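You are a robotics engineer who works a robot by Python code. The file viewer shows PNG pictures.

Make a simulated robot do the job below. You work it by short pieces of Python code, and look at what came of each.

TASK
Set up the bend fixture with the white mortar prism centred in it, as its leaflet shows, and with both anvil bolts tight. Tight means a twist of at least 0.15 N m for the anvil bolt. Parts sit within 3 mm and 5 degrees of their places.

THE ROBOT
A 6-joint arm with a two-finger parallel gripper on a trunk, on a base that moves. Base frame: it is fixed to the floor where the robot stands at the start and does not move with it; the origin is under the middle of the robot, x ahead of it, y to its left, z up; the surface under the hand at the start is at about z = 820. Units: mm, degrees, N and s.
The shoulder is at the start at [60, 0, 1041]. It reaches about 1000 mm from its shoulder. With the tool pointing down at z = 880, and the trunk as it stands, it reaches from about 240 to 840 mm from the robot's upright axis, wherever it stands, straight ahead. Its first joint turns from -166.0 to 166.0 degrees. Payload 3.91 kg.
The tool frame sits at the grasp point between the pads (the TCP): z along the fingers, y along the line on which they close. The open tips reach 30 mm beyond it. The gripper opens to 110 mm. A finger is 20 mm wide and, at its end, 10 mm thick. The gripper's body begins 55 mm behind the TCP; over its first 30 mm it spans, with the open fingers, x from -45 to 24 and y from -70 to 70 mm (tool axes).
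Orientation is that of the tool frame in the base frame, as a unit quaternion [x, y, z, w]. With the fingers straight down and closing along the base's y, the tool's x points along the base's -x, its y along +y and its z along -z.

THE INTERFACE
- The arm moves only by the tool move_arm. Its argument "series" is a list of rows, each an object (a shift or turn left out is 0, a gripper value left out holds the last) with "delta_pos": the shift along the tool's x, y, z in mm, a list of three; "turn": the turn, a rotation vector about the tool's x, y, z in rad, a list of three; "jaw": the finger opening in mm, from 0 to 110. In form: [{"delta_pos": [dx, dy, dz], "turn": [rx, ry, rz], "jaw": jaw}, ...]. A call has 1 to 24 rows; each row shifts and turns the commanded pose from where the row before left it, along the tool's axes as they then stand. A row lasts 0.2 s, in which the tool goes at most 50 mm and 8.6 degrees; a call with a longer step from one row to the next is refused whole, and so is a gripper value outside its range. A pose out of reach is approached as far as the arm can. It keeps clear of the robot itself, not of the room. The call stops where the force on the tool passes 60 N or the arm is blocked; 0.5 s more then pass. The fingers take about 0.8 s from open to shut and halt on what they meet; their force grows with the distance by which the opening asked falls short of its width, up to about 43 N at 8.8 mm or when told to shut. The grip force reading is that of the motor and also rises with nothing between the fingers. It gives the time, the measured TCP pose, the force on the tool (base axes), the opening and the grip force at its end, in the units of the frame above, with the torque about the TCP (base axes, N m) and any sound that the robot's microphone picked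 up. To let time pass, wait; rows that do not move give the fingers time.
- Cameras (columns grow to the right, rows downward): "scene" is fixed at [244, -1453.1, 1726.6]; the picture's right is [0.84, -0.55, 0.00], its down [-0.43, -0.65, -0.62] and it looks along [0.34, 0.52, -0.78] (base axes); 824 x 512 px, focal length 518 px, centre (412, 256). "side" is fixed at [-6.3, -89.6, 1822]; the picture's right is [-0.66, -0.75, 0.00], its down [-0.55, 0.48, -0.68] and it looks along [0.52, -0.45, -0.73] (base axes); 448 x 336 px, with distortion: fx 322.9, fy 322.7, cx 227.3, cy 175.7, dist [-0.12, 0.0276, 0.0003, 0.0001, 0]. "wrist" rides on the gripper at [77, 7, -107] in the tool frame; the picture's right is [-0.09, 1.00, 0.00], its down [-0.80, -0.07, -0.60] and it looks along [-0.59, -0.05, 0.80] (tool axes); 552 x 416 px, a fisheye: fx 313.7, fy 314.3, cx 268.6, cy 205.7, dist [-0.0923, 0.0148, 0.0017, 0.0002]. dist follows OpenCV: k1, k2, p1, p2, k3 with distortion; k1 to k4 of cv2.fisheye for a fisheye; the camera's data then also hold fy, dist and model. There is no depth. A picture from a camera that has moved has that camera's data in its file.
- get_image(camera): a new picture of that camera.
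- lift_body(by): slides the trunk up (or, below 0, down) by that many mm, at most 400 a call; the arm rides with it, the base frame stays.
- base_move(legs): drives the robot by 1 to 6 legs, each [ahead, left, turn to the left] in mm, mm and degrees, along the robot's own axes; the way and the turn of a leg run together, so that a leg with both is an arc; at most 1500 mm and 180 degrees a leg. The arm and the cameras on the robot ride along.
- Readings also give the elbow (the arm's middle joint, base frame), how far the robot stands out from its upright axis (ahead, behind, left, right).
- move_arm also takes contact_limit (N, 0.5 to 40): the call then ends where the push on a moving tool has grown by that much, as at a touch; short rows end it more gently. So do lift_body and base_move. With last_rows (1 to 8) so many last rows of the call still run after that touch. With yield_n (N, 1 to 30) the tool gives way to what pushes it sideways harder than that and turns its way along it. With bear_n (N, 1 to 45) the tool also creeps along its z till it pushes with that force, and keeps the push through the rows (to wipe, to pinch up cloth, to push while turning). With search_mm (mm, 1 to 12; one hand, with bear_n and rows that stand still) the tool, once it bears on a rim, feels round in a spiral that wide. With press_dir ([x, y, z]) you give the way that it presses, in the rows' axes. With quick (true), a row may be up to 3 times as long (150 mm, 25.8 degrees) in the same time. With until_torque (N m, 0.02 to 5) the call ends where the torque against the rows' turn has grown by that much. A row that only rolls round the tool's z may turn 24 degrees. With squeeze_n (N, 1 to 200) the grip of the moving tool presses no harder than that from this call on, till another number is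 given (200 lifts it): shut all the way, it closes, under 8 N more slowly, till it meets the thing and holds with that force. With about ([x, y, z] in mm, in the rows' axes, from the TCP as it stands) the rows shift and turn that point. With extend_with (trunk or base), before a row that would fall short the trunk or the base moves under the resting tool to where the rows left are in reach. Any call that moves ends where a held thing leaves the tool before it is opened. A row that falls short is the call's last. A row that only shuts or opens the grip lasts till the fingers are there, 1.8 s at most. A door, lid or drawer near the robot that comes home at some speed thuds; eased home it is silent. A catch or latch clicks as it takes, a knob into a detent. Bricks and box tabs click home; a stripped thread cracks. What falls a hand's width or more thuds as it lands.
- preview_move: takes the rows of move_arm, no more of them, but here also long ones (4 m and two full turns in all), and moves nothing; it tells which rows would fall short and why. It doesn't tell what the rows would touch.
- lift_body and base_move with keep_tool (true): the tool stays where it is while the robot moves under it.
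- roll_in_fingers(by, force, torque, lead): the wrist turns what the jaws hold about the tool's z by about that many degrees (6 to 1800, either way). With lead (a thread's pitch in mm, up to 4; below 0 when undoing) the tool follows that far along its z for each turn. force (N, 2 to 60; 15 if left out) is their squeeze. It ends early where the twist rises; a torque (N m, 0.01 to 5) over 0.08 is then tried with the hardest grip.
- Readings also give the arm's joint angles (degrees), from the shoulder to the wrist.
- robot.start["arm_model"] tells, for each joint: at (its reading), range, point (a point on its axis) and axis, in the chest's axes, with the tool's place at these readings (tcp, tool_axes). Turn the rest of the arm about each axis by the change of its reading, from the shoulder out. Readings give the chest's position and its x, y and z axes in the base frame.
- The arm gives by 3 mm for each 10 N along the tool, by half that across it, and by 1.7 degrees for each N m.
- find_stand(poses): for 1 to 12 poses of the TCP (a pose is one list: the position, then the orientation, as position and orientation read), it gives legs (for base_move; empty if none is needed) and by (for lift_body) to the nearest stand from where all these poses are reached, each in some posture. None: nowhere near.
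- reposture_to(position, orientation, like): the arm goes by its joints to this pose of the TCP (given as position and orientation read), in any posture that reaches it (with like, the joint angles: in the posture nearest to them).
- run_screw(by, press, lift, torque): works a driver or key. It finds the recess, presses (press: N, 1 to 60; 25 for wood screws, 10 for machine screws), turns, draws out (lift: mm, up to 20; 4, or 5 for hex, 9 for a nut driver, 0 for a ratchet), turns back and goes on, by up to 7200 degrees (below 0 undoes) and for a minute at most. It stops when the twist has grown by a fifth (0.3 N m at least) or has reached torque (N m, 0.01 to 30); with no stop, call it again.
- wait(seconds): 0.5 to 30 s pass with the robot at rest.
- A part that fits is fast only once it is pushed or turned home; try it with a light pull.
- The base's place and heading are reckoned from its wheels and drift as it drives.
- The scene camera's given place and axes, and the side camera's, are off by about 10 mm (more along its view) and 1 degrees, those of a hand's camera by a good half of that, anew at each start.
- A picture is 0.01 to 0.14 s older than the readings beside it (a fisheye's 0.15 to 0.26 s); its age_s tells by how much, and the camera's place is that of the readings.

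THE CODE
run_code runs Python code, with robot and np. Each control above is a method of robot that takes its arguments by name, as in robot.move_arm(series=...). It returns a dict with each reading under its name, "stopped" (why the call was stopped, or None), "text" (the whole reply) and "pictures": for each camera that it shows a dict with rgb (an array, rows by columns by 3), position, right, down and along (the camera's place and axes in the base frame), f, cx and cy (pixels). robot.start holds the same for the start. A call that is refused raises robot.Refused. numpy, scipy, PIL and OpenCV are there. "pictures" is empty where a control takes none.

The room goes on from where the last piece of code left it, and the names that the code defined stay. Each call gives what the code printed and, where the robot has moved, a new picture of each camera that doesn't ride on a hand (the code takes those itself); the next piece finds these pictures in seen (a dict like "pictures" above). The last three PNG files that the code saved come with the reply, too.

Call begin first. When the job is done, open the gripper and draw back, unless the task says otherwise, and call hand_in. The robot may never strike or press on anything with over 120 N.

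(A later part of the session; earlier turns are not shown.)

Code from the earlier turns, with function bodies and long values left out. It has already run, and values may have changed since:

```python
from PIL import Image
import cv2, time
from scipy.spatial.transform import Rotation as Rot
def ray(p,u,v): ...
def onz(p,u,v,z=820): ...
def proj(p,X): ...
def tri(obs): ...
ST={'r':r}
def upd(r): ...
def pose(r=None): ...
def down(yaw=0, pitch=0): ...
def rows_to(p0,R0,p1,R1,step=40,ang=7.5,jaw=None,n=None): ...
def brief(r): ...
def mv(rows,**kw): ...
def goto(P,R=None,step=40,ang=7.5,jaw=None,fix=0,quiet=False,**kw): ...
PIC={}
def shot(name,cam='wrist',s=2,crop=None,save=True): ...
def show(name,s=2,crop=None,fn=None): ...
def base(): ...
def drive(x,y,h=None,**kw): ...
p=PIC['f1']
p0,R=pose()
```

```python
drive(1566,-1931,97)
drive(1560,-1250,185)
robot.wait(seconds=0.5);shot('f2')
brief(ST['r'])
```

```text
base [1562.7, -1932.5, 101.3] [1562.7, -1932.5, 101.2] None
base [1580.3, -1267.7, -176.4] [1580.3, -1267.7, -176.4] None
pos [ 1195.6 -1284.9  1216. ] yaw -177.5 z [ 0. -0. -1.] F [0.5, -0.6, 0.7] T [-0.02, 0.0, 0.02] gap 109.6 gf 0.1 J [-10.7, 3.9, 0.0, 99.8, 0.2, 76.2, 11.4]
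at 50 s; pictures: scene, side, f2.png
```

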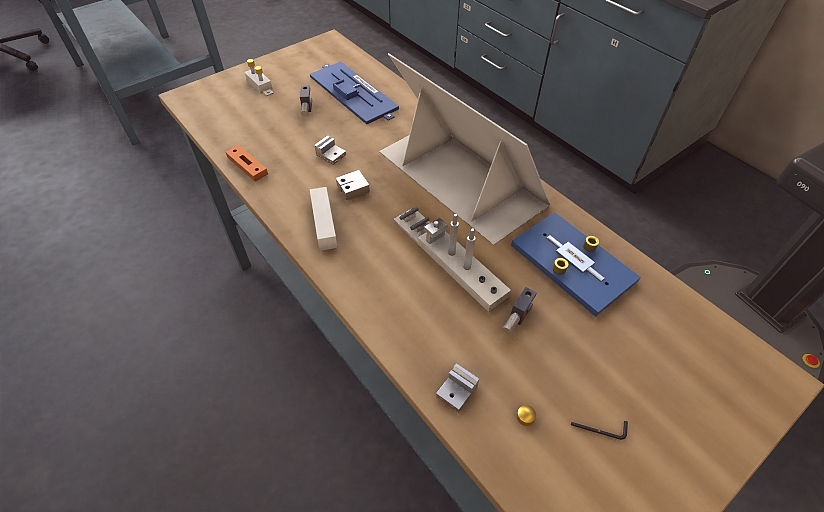

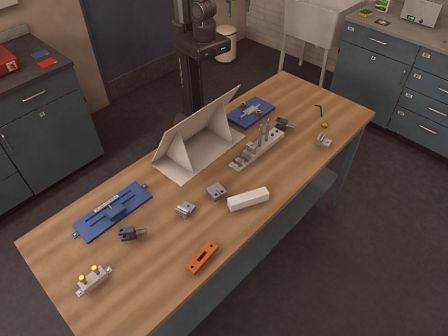

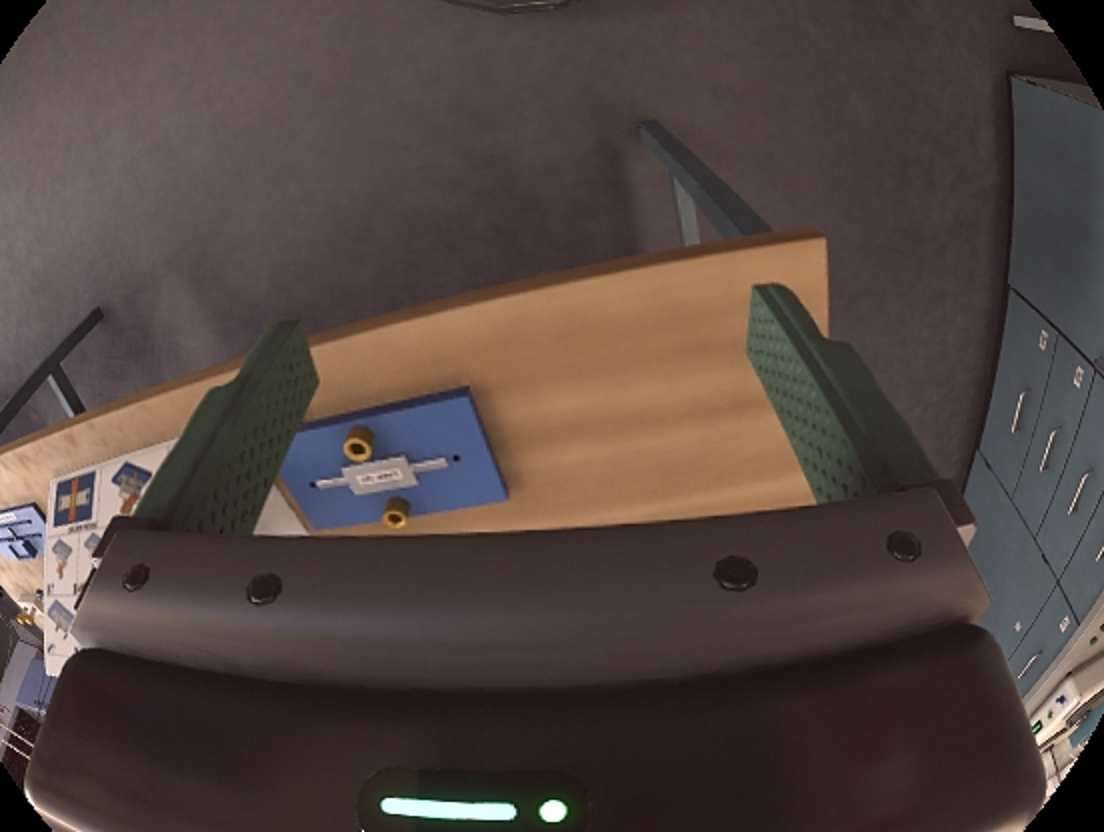

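```python
p=PIC['f2']
for u,v,z in [(412,119,820),(160,173,820),(0,227,820),(234,196,835),(253,249,835),(26,240,820)]:
    print(onz(p,u,v,z))
drive(1540,-680,186)
p0,R=pose()
goto(p0+[0,0,-100],down(186,-35));robot.wait(seconds=0.5);shot('l0')
```

```text
[ 1088.67 -1545.76   820.  ]
[  990.83 -1064.62   820.  ]
[ 856.15 -389.83  820.  ]
[  939.06 -1208.24   835.  ]
[  798.24 -1233.86   835.  ]
[ 804.8 -514.5  820. ]
base [1543.2, -706.3, -174.1] [1543.2, -706.2, -174.2] None
pos [1162.6 -742.2 1114.1] yaw -174.3 z [-0.57 -0.06 -0.82] F [0.2, 0.0, -0.8] T [-0.04, 0.0, 0.0] gap 109.6 gf 0.1 J [-12.6, 1.6, 0.0, 135.8, -40.8, 10.7, 50.7]
at 56 s; pictures: scene, side, l0.png
```

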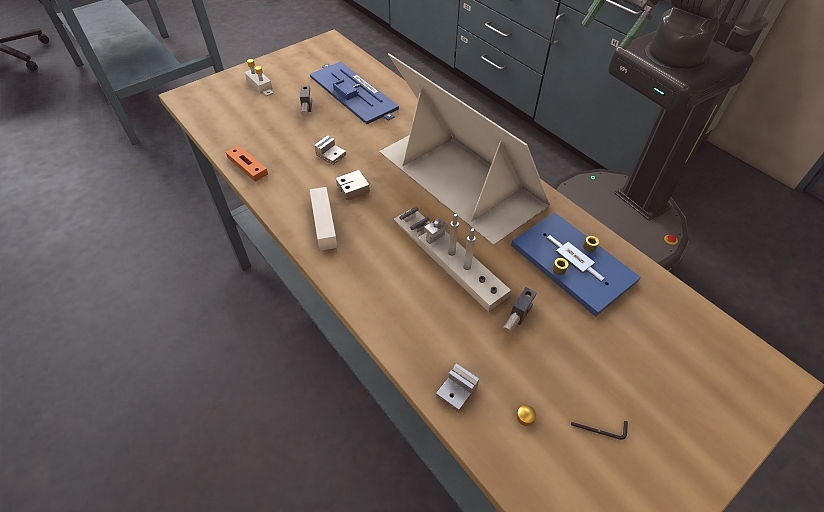

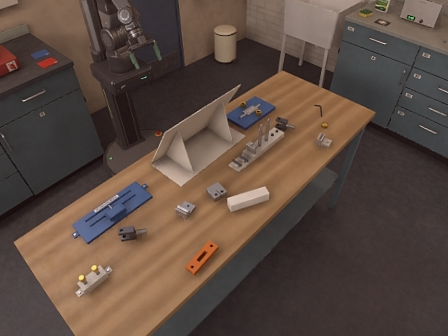

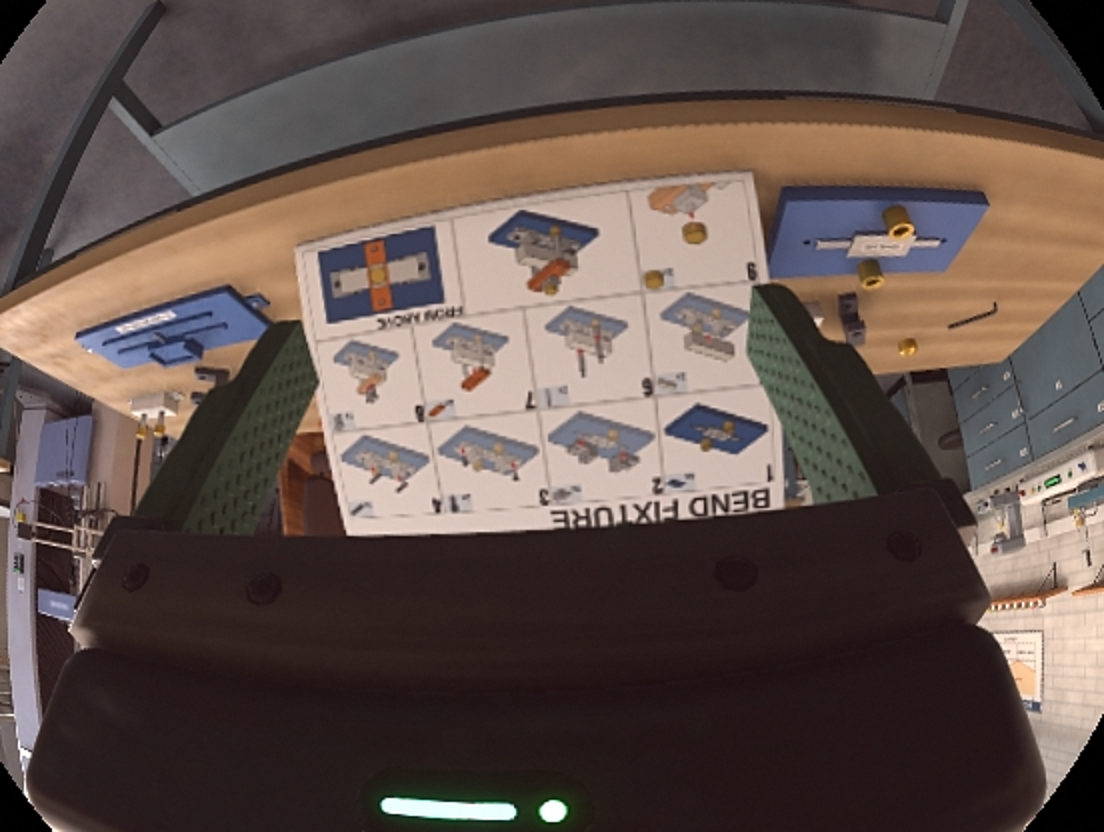

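```python
p=PIC['l0']
A=onz(p,148.5,122.5,822);B=onz(p,376,86,822);print(A,B,np.linalg.norm(A-B),np.degrees(np.arctan2(*(A-B)[1::-1])))
e1=(A-B)/np.linalg.norm(A-B);nh=np.cross(e1,[0,0,1]);print(nh)
# side edges: intersect with the vertical planes through the corners
for C,(u,v) in [(A,(173,266)),(B,(391,252))]:
    d=ray(p,u,v);o=p['position'];t=((C-o)@e1)/(d@e1);X=o+t*d;print(X,(X-C)@nh,X[2]-C[2])
p0,R=pose()
goto(p0+[-90,0,-20],down(186,-45));robot.wait(seconds=0.5);shot('l1')
```

```text
[ 815.82 -539.79  822.  ] [ 908.11 -951.65  822.  ] 422.07833267684316 102.6295758655323
[ 0.98  0.22 -0.  ]
[ 682.23 -569.72 1073.04] -136.89877836123648 251.03539009260612
[ 759.63 -984.92 1080.05] -152.15664441342682 258.0486444836315
pos [1147.9 -742.9 1112.9] yaw -174.0 z [-0.59 -0.07 -0.8 ] F [0.5, 0.8, -0.2] T [0.01, -0.02, 0.01] gap 109.6 gf 0.1 J [-6.5, 4.7, 0.0, 136.9, -61.8, 4.1, 67.0]
at 58 s; pictures: scene, side, l1.png
```

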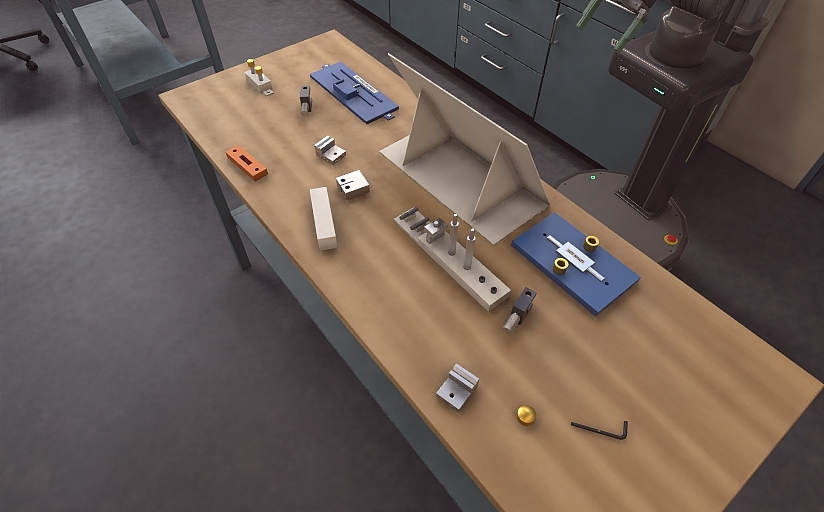

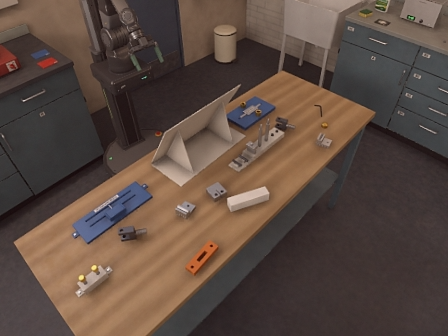

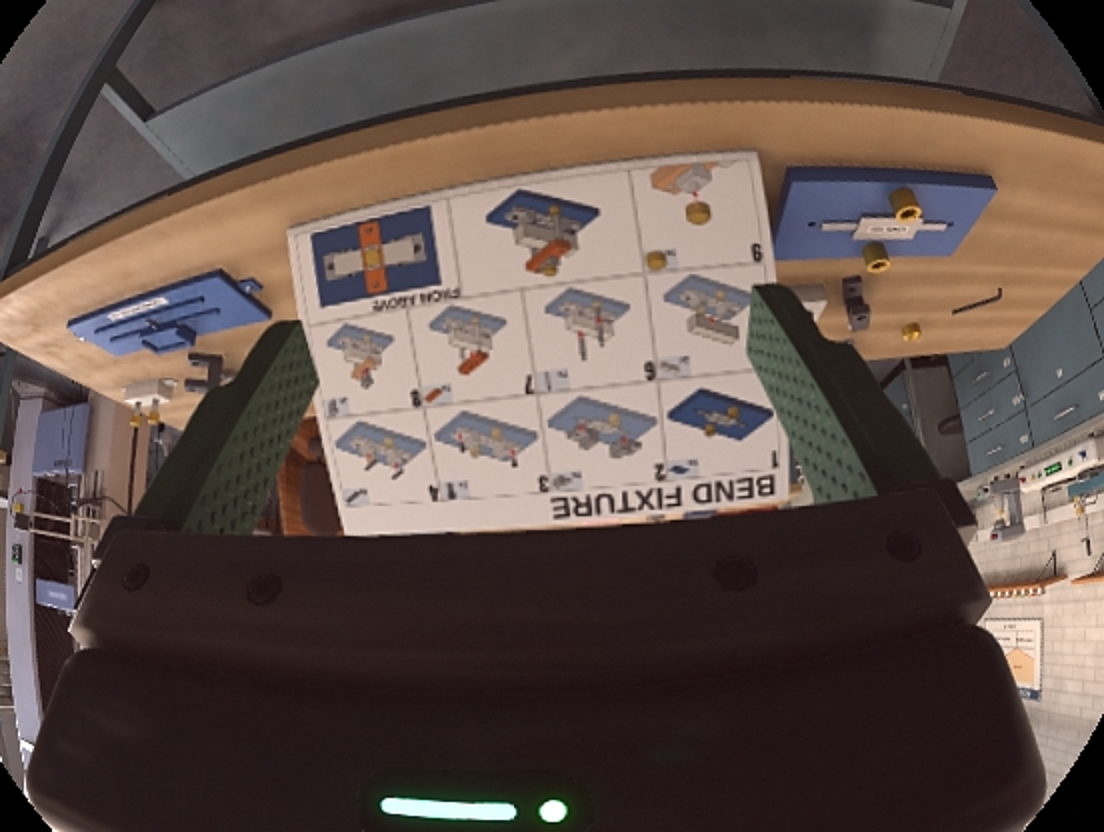

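```python
print(ST['r']['text'])
AM=robot.start['arm_model']
def fk(q):
    R=Rot.identity();t=np.zeros(3)
    for i in range(7):
        ax=np.array(AM['axis'][i],float)
        if not ax.any():continue
        Ri=Rot.from_rotvec(ax/np.linalg.norm(ax)*np.radians(q[i]-AM['at'][i]));pt=np.array(AM['point'][i])
        t=t+R.apply(pt-Ri.apply(pt));R=R*Ri
    return R.apply(AM['tcp'])+t,R*Rot.from_matrix(np.array(AM['tool_axes']).T)
def chest(r=None):
    r=r or ST['r'];return np.array(r['chest position']),Rot.from_matrix(np.array(r['chest axes']).T)
from scipy.optimize import least_squares
def ik(P,R,q0=None,dz=0):
    c,C=chest();Pl=C.inv().apply(np.array(P)-c-[0,0,dz]);Rl=C.inv()*R
    q0=np.array(q0 if q0 is not None else ST['r']['joint angles'],float)
    def f(x):
        q=np.insert(x,2,0);p,Q=fk(q);return np.r_[p-Pl,(Q.inv()*Rl).as_rotvec()*200]
    s=least_squares(f,np.delete(q0,2));return np.insert(s.x,2,0),np.linalg.norm(s.fun)
p,Q=fk(ST['r']['joint angles']);c,C=chest();print(C.apply(p)+c,(C*Q).as_quat())
yawL=192.6
up=-nh*np.sin(np.radians(30))+np.array([0,0,1])*np.cos(np.radians(30));nL=np.cross(e1,up);print(nL)
for dz in (0,-150,-250):
  for s,t in [(100,200),(320,200),(100,110),(320,50)]:
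    P=B+e1*s+up*t+nL*80
    print(dz,s,t,P,ik(P,down(yawL,-45),[0,30,0,90,0,30,0],dz))
```

```text
time: 57.1
position: [1147.9, -742.9, 1112.9]
orientation: [0.948, 0.05, -0.314, 0.018]
contact_force: [0.5, 0.8, -0.2]
wrist_torque: [0.01, -0.02, 0.01]
finger_gap: 109.6
grasp_force: 0.1
joint angles: [-6.5, 4.7, 0.0, 136.9, -61.8, 4.1, 67.0]
elbow: [1499.5, -706.8, 1554.7]
out of reach, approached as far as the arm can: row 1 (row 1: the arm can't take that pose from this posture; short by 16.0 mm and 2.0 degrees)
joints allow a turn about the tool's z of: [110.0, -250.0]
trunk travel left (down, up): [-537.0, 3.0]
robot x, y, heading: [1543.2, -706.2, -174.2]
stands out: [425.0, 280.0, 280.0, 280.0]
chest position: [1544.7, -707.0, 1121.6]
chest axes: [[-0.9947, -0.103, 0.0002], [0.103, -0.9947, 0.0], [0.0002, 0.0, 1.0]]
[1147.92 -742.56 1112.72] [-0.95 -0.05  0.31 -0.02]
[0.85 0.19 0.5 ]
0 100 200 [ 856.27 -860.79 1035.21] (array([-12.63,  45.28,   0.  ,  90.03, -21.99,   1.77,  26.27]), np.float64(14.154289138911354))
0 320 200 [ 808.16 -646.11 1035.21] (array([ 11.13,  47.85,   0.  ,  73.81,  40.89,  19.28, -52.08]), np.float64(3.90453454886992e-12))
0 100 110 [ 900.18 -850.95  957.26] (array([-13.08,  49.55,   0.  ,  89.84,  47.49,  -6.13, -42.8 ]), np.float64(3.0214637677424527e-13))
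0 320 50 [ 881.35 -629.71  905.3 ] (array([ 13.53,  59.12,   0.  ,  97.78, -36.33, -24.33,  19.21]), np.float64(1.066114658512838e-10))
-150 100 200 [ 856.27 -860.79 1035.21] (array([-14.64,  32.14,   0.  ,  83.18, -16.  ,  20.77,  20.66]), np.float64(1.6172870402475614e-13))
-150 320 200 [ 808.16 -646.11 1035.21] (array([  9.95,  36.42,   0.  ,  69.08,  21.97,  32.71, -30.69]), np.float64(8.482725139548036e-10))
-150 100 110 [ 900.18 -850.95  957.26] (array([  -3.74,   34.18,    0.  ,  100.94, -119.84,   -1.87,  117.73]), np.float64(3.85044384518886))
-150 320 50 [ 881.35 -629.71  905.3 ] (array([ 14.85,  39.45,   0.  ,  84.88,  50.46,  19.64, -64.38]), np.float64(2.98062372997559e-10))
-250 100 200 [ 856.27 -860.79 1035.21] (array([-14.82,  26.85,   0.  ,  72.75,  -9.75,  36.15,  13.68]), np.float64(5.170829889953486e-14))
-250 320 200 [ 808.16 -646.11 1035.21] (array([  9.72,  31.96,   0.  ,  60.46,  16.38,  45.02, -23.52]), np.float64(2.0251002264553374e-13))
-250 100 110 [ 900.18 -850.95  957.26] (array([-15.38,  25.43,   0.  ,  89.54, -17.1 ,  21.29,  22.16]), np.float64(3.2260592363886996e-13))
-250 320 50 [ 881.35 -629.71  905.3 ] (array([ 13.14,  30.53,   0.  ,  82.44,  31.4 ,  27.37, -42.79]), np.float64(1.0863029549020309e-11))
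at 58 s; pictures: none, as the robot has not moved
```

```python
def brief(r):
    p,R=pose(r);z=R.apply([0,0,1]);x=R.apply([-1,0,0])
    ex=[l for l in r['text'].split('\n') if l.split(':')[0] not in ('time','position','orientation','contact_force','wrist_torque','finger_gap','grasp_force','joint angles','elbow','trunk travel left (down, up)','robot x, y, heading','stands out','chest position','chest axes')]
    print('pos',p,'yaw %.1f'%np.degrees(np.arctan2(x[1],x[0])),'z',np.round(z,3).tolist(),'F',r['contact_force'],'T',r['wrist_torque'],'gap',r['finger_gap'],'gf',r['grasp_force'],'J',r['joint angles'],'STOP:' if r['stopped'] else '',r['stopped'] or '',ex or '')
goto([1100,-742,1113],down(188,-15))
r=upd(robot.lift_body(by=-280,keep_tool=True));brief(r)
def rect(p,O,ex,ey,x0,x1,y0,y1,s):
    xs=np.arange(x0,x1,1/s);ys=np.arange(y1,y0,-1/s)
    X,Y=np.meshgrid(xs,ys);P=np.array(O)+X.reshape(-1,1)*ex+Y.reshape(-1,1)*ey
    uv=proj(p,P).reshape(len(ys),len(xs),2).astype(np.float32)
    return cv2.remap(p['rgb'],uv[...,0],uv[...,1],cv2.INTER_CUBIC)
P=B+e1*210+up*190+nL*200
goto(P,down(yawL,-45));robot.wait(seconds=0.5);p=shot('l2')
Image.fromarray(rect(p,B,e1,up,-20,440,-20,320,3)).save('r.png')
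```

```text
pos [1147.  -741.9 1111. ] yaw -173.9 z [-0.59, -0.058, -0.805] F [-0.8, -0.5, 0.0] T [0.01, -0.02, 0.0] gap 109.6 gf 0.1 J [-7.0, 4.9, 0.0, 136.6, -61.0, 4.8, 66.4]   ["out of reach, approached as far as the arm can: row 1 (row 1: the arm can't take that pose from this posture; short by 15.0 mm and 7.0 degrees)", "joints allow a turn about the tool's z of: [110.0, -240.0]"]
pos [1147.2 -741.4 1110.7] yaw -173.7 z [-0.59, -0.063, -0.805] F [-0.1, 0.2, -1.0] T [-0.01, -0.01, 0.03] gap 109.6 gf 0.0 J [-14.5, -3.4, 0.0, 127.2, -23.1, 22.4, 33.1]   ['out of reach, approached as far as the arm can: row 1']
pos [ 937.5 -728.4 1084.5] yaw -168.1 z [-0.688, -0.157, -0.709] F [0.1, 0.2, 0.4] T [0.03, 0.01, 0.0] gap 109.6 gf 0.0 J [-0.5, 24.6, 0.0, 97.5, 19.4, 13.9, -22.7]   ["joints allow a turn about the tool's z of: [190.0, -150.0]"]
at 63 s; pictures: scene, side, l2.png, r.png
```

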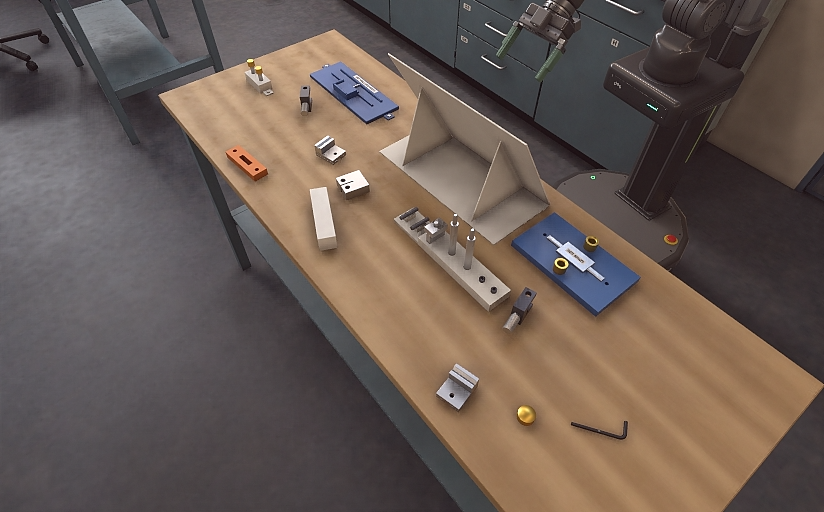

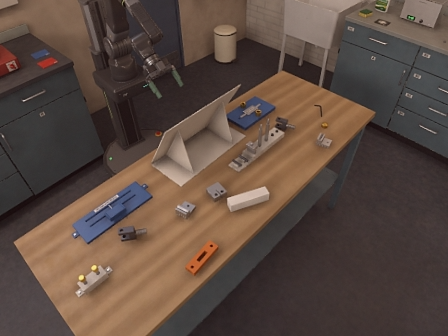

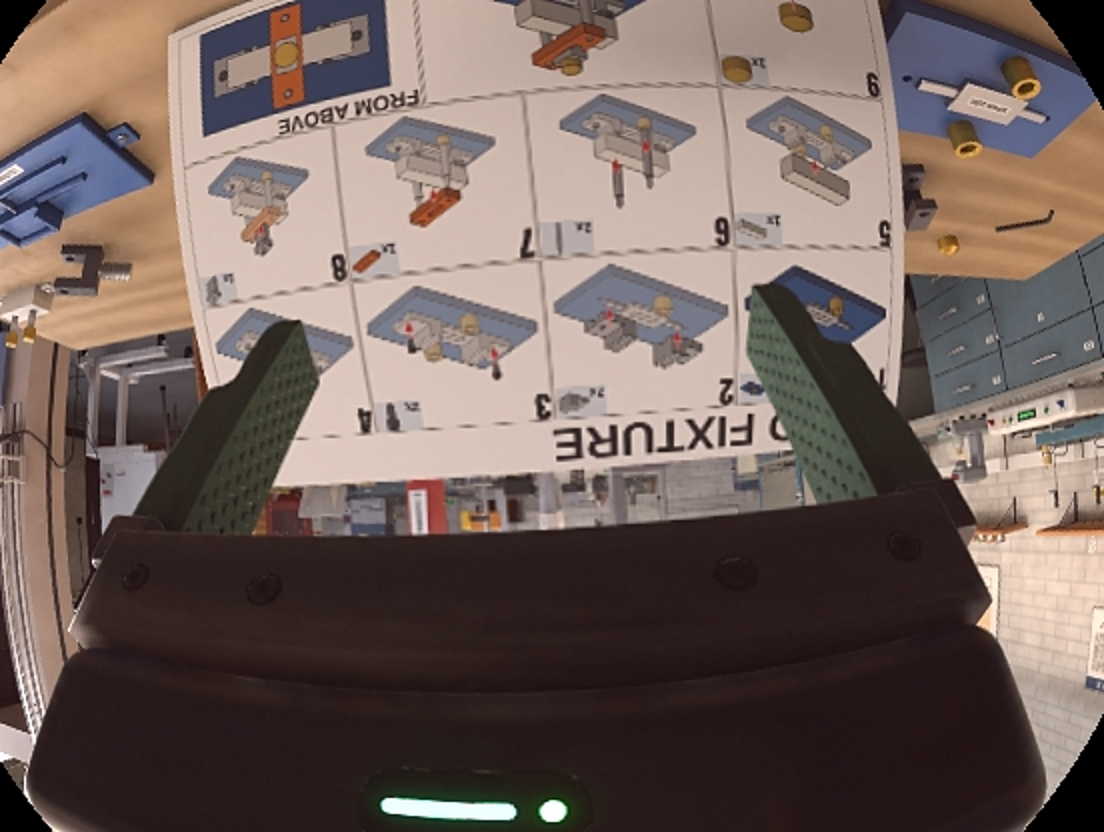

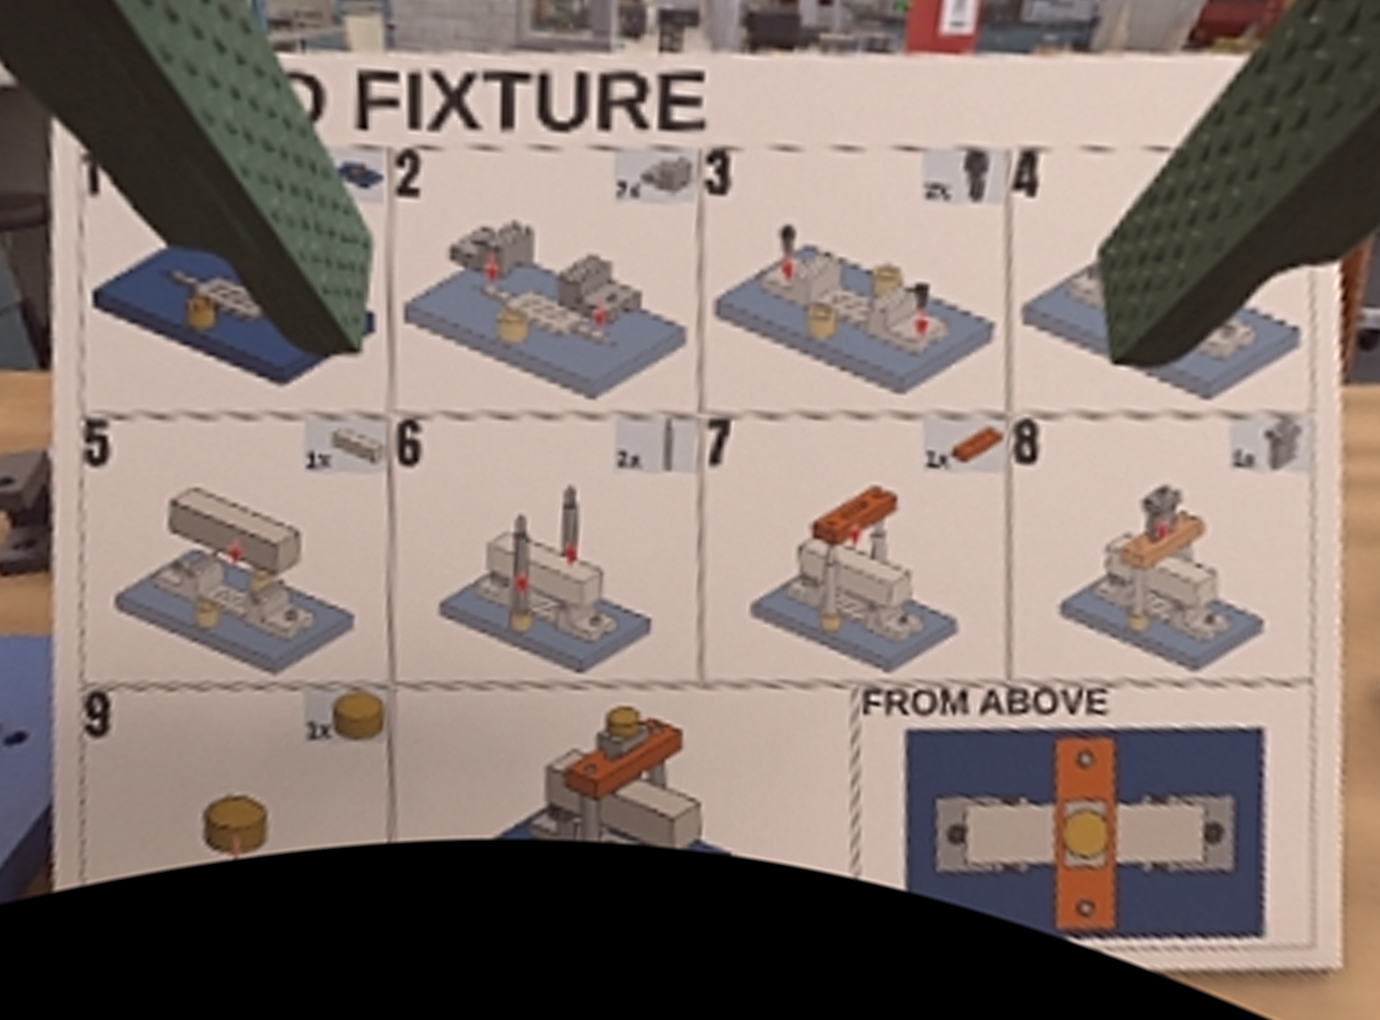

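```python
print(ST['r']['trunk travel left (down, up)'],ST['r']['chest position'])
dz=850-ST['r']['chest position'][2]
r=upd(robot.lift_body(by=float(dz),keep_tool=True));brief(r);print(r['chest position'])
def leaf(name,s,t,d=85,pit=-52,w=120,h=65):
    R=down(yawL,pit)
    tgt=B+e1*s+up*t
    # camera ray 18 deg from tool z
    cam=R.apply([77,7,-107]);dr=R.apply([-np.sin(np.radians(17)),-0.02,np.cos(np.radians(17))])
    L=(d+cam@nL)/(-dr@nL)
    P=tgt-dr*L-cam
    goto(P,R);robot.wait(seconds=0.5);p=shot(name,save=False)
    Image.fromarray(rect(p,B,e1,up,s-w,s+w,t-h,t+h,6)).save(name+'.png')
leaf('l3',160,228);leaf('l4',310,228);leaf('l5',310,140)
```

```text
[-485.0, 55.0] [1544.2, -705.7, 1070.9]
pos [ 938.8 -728.4 1086.3] yaw -168.1 z [-0.688, -0.157, -0.709] F [-1.2, -0.3, -0.6] T [0.05, 0.03, 0.05] gap 109.6 gf 0.0 J [-0.9, 11.7, 0.0, 77.1, 5.9, 46.6, -7.7]   
[1545.7, -706.8, 848.3]
pos [ 818.8 -805.9 1086.5] yaw -166.9 z [-0.768, -0.167, -0.618] F [0.7, -0.1, 0.1] T [0.01, 0.0, 0.02] gap 109.6 gf 0.0 J [-8.0, 26.3, 0.0, 62.9, -2.1, 38.8, 2.2]   ["joints allow a turn about the tool's z of: [170.0, -170.0]"]
pos [ 780.9 -658.1 1084.9] yaw -167.4 z [-0.772, -0.176, -0.611] F [0.5, 0.4, 0.0] T [0.02, 0.03, 0.0] gap 109.6 gf 0.0 J [8.9, 31.6, 0.0, 52.2, 17.5, 46.4, -22.0]   ["joints allow a turn about the tool's z of: [190.0, -150.0]"]
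pos [ 832.2 -648.1 1013.1] yaw -167.6 z [-0.765, -0.172, -0.62] F [0.0, 0.1, -0.5] T [0.01, -0.03, -0.01] gap 109.6 gf 0.0 J [10.5, 27.1, 0.0, 69.0, 23.6, 35.7, -30.4]   ["joints allow a turn about the tool's z of: [200.0, -140.0]"]
at 72 s; pictures: scene, side, l3.png, l4.png, l5.png
```

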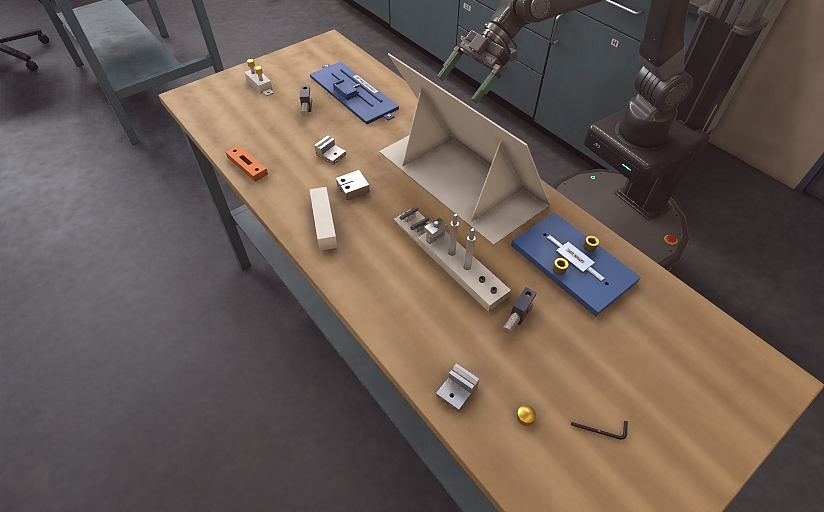

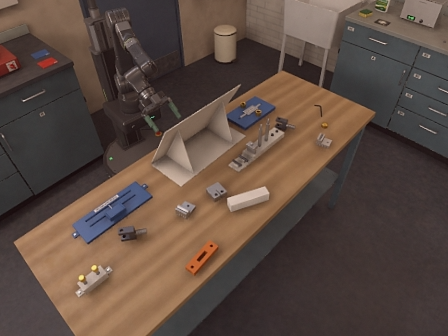

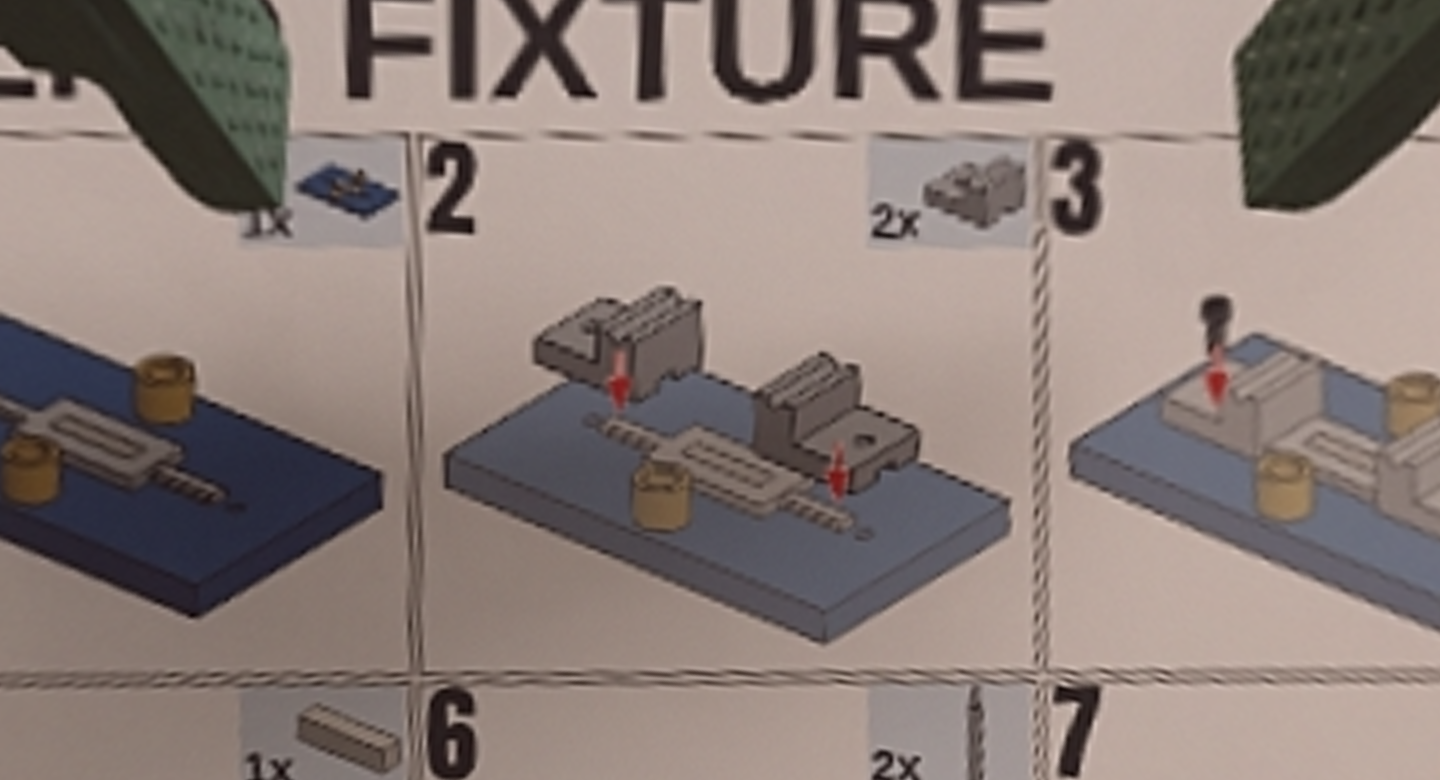

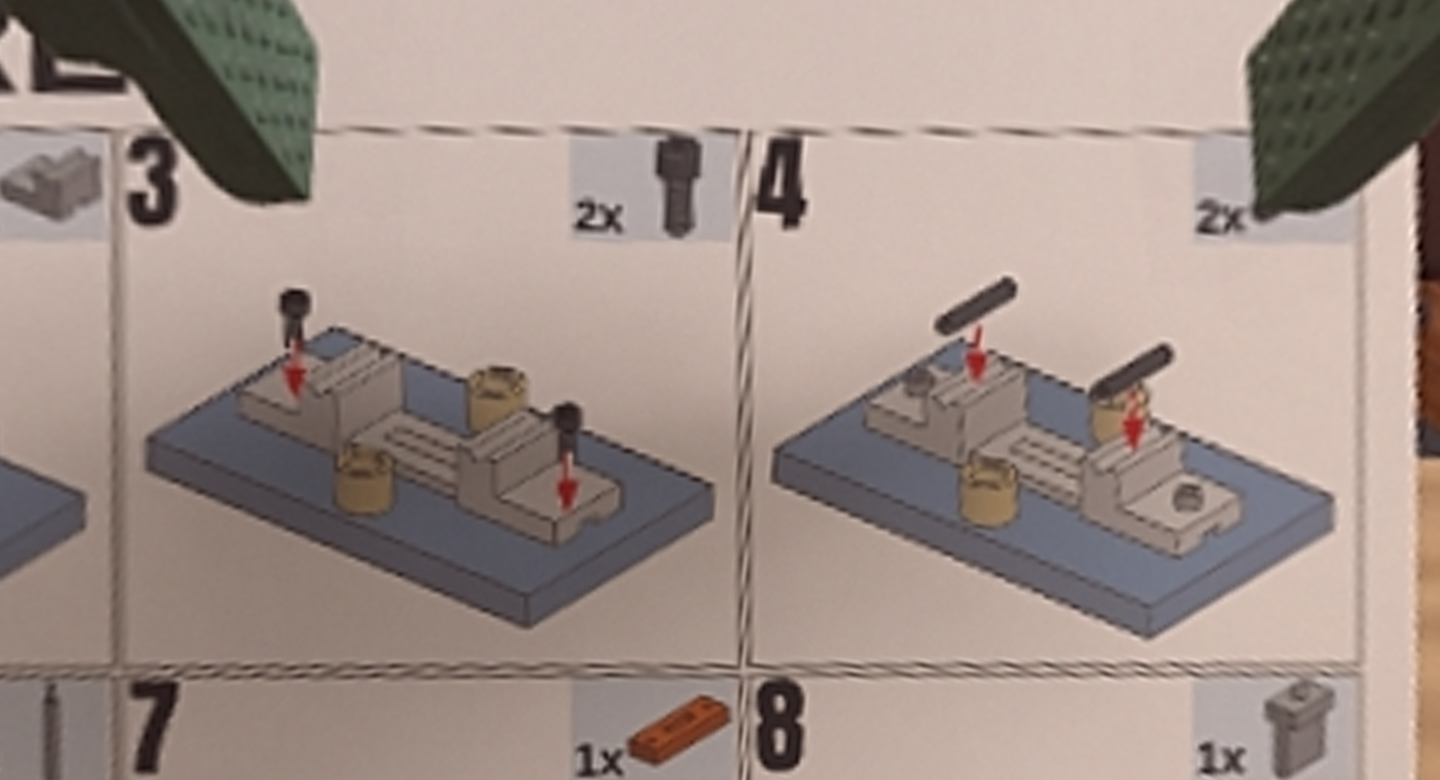

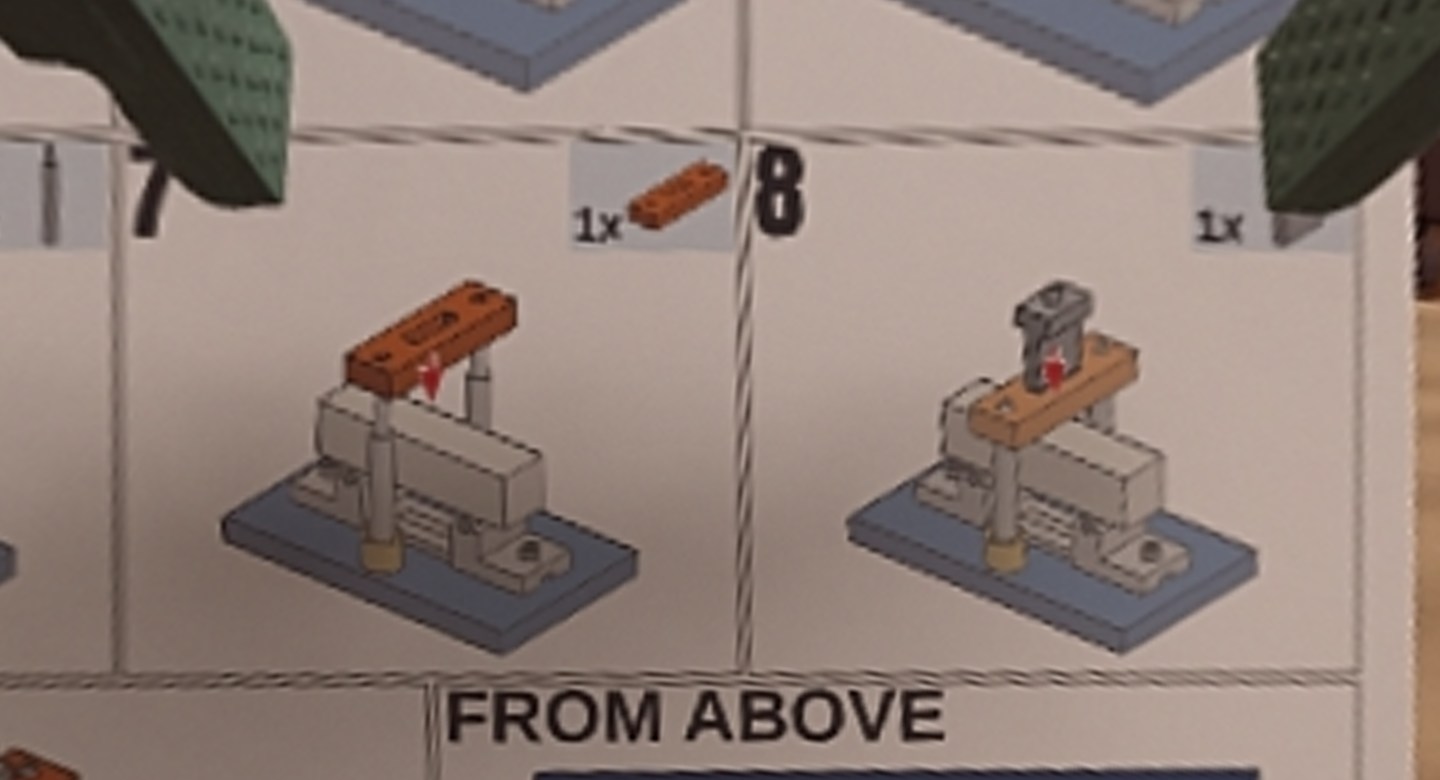

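```python
leaf('l6',110,140);leaf('l7',130,55,pit=-45,w=140);leaf('l8',310,55,pit=-45)
```

```text
pos [ 875.5 -843.5 1008.9] yaw -167.0 z [-0.767, -0.169, -0.619] F [-0.2, -0.5, -0.4] T [0.0, -0.01, 0.0] gap 109.6 gf 0.0 J [-13.9, 22.6, 0.0, 82.9, -14.5, 23.5, 17.7]   ["joints allow a turn about the tool's z of: [150.0, -190.0]"]
pos [ 904.7 -815.7  945.6] yaw -167.6 z [-0.696, -0.156, -0.701] F [-0.1, -0.9, 0.2] T [-0.02, 0.0, 0.0] gap 109.6 gf 0.0 J [-11.7, 22.8, 0.0, 89.8, -9.6, 22.2, 12.7]   ["joints allow a turn about the tool's z of: [160.0, -180.0]"]
pos [ 864.3 -643.4  948.9] yaw -167.6 z [-0.693, -0.149, -0.705] F [-0.6, -0.1, -0.3] T [0.01, -0.01, 0.03] gap 109.6 gf 0.2 J [10.6, 27.6, 0.0, 76.6, 21.9, 33.8, -30.8]   ["joints allow a turn about the tool's z of: [200.0, -140.0]"]
at 78 s; pictures: scene, side, l6.png, l7.png, l8.png
```

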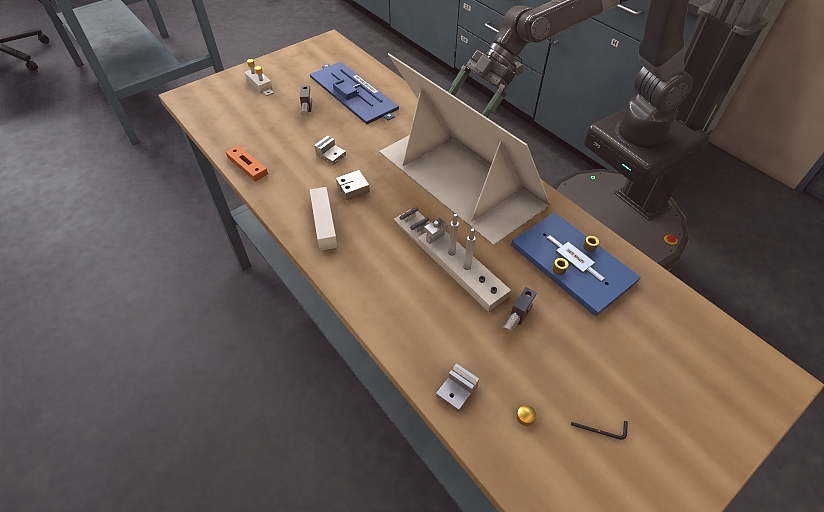

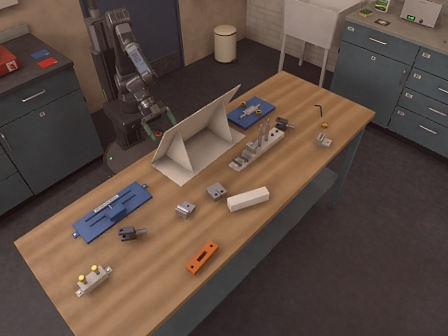

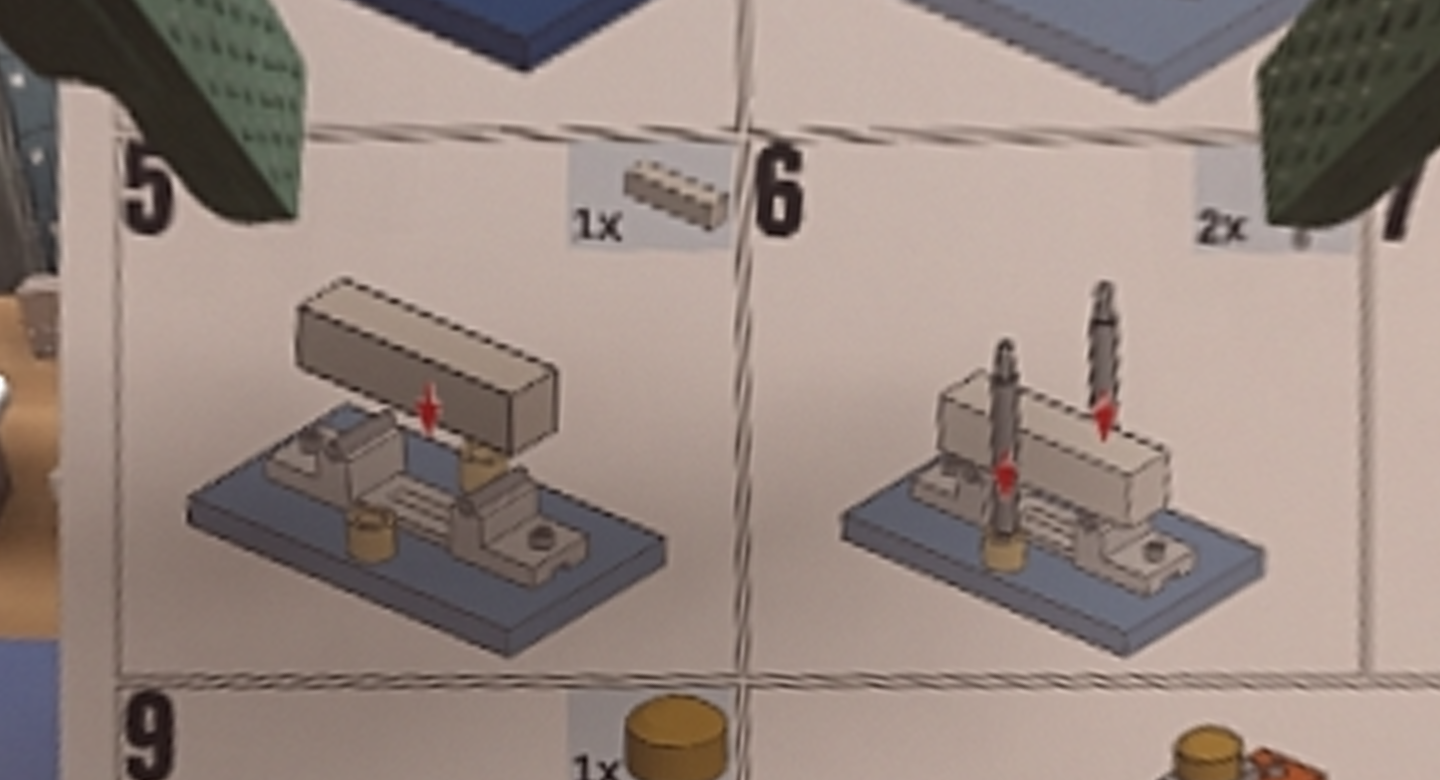

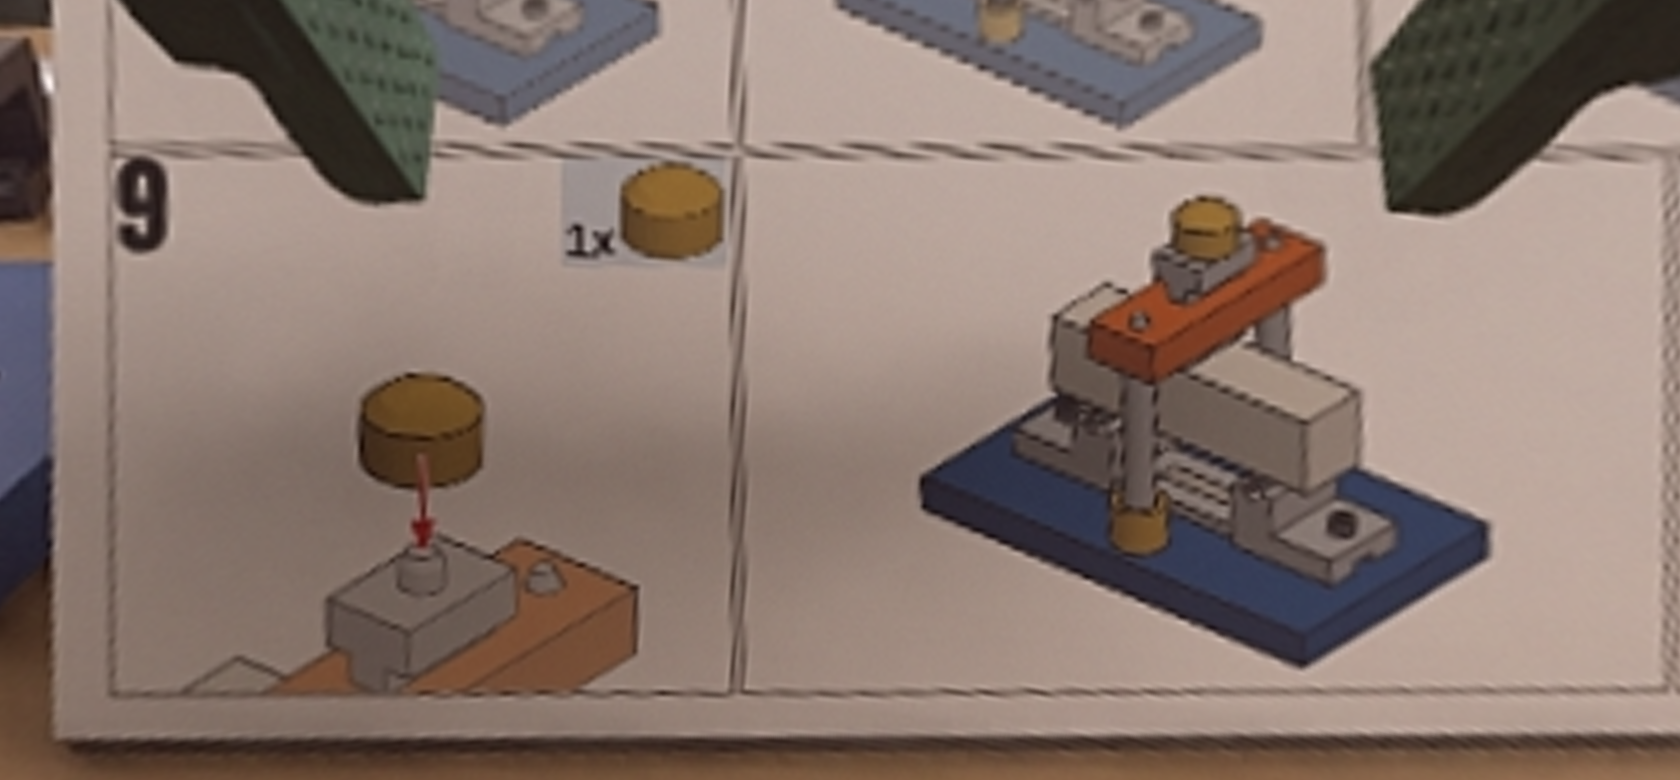

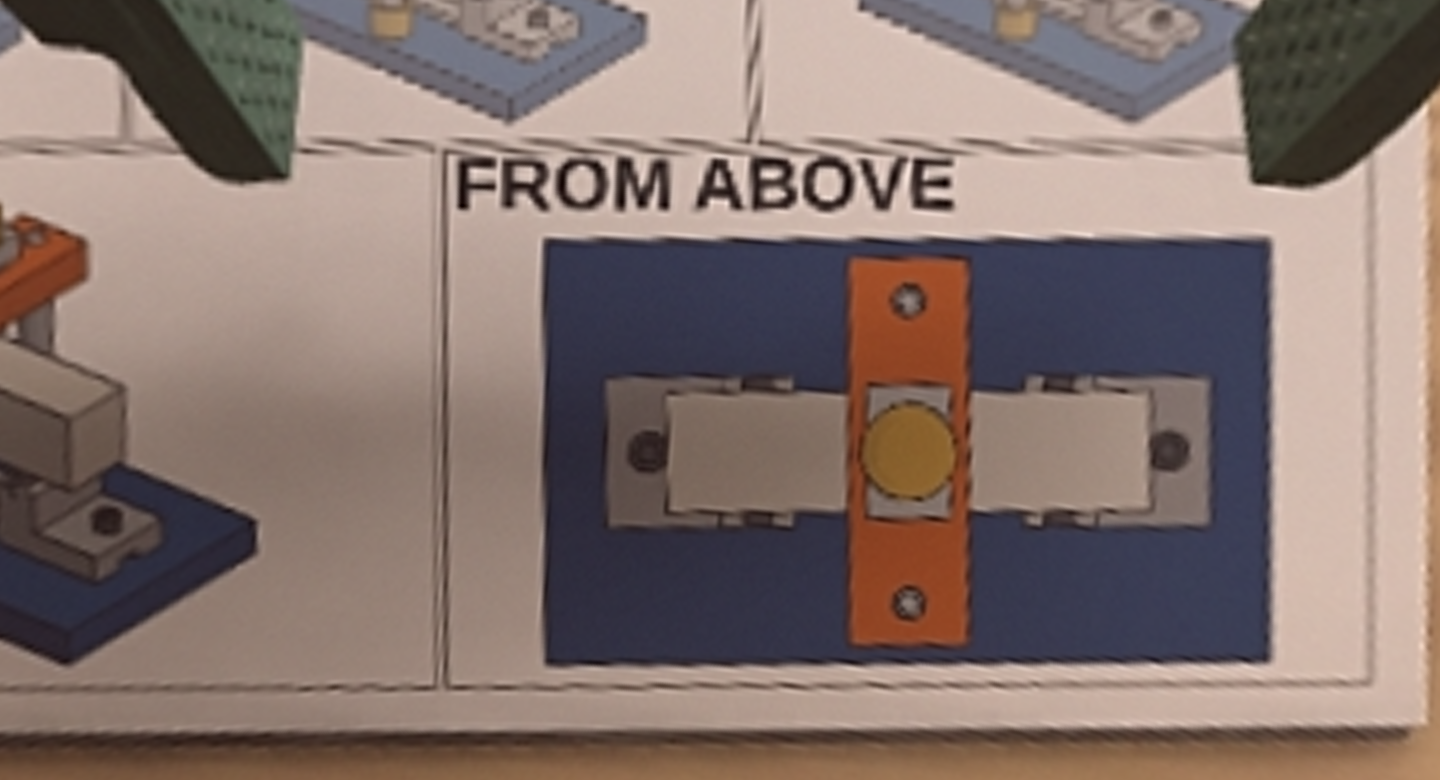

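```python
goto([1000,-700,1130],down(190,-30))
goto([1080,-730,1150],down(188,0))
r=upd(robot.lift_body(by=200,keep_tool=True));brief(r)
drive(1480,-1050,192)
brief(ST['r'])
goto([960,-1130,1100],down(192,0));robot.wait(seconds=0.5);shot('p0')
```

```text
pos [ 999.3 -697.8 1130.1] yaw -169.7 z [-0.489, -0.089, -0.868] F [0.0, -0.3, 0.1] T [0.02, 0.04, -0.03] gap 109.6 gf 0.1 J [1.1, 9.0, 0.0, 68.4, 2.9, 72.9, -5.7]   ["joints allow a turn about the tool's z of: [170.0, -160.0]"]
pos [1080.6 -730.5 1152. ] yaw -172.1 z [0.002, 0.0, -1.0] F [0.1, 0.0, -0.2] T [0.02, -0.02, -0.02] gap 109.6 gf 0.1 J [-5.8, 12.6, 0.0, 57.3, 0.0, 110.3, 3.8]   ["joints allow a turn about the tool's z of: [160.0, -170.0]"]
pos [1079.9 -730.4 1150.2] yaw -172.1 z [0.002, 0.0, -1.0] F [-0.5, -0.4, -0.4] T [0.03, -0.02, -0.04] gap 109.6 gf 0.1 J [-5.8, 14.3, 0.0, 87.3, 0.0, 78.5, 3.8]   
base [1481.6, -1042.6, -167.2] [1481.6, -1042.6, -167.2] None
pos [ 1024.8 -1123.6  1151.1] yaw -165.2 z [0.004, 0.002, -1.0] F [-0.3, 0.4, 0.2] T [0.04, -0.03, 0.0] gap 109.6 gf 0.1 J [-5.8, 14.3, 0.0, 87.1, 0.0, 78.8, 3.8]   ['mean force: [-0.39, 0.12, -0.27]']
pos [  960.7 -1130.6  1102.8] yaw -167.9 z [-0.004, -0.002, -1.0] F [0.4, 0.0, -0.8] T [0.01, 0.0, 0.01] gap 109.6 gf 0.0 J [-4.0, 24.5, 0.0, 82.2, 0.0, 73.0, 4.7]   ["joints allow a turn about the tool's z of: [160.0, -170.0]"]
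at 90 s; pictures: scene, side, p0.png
```

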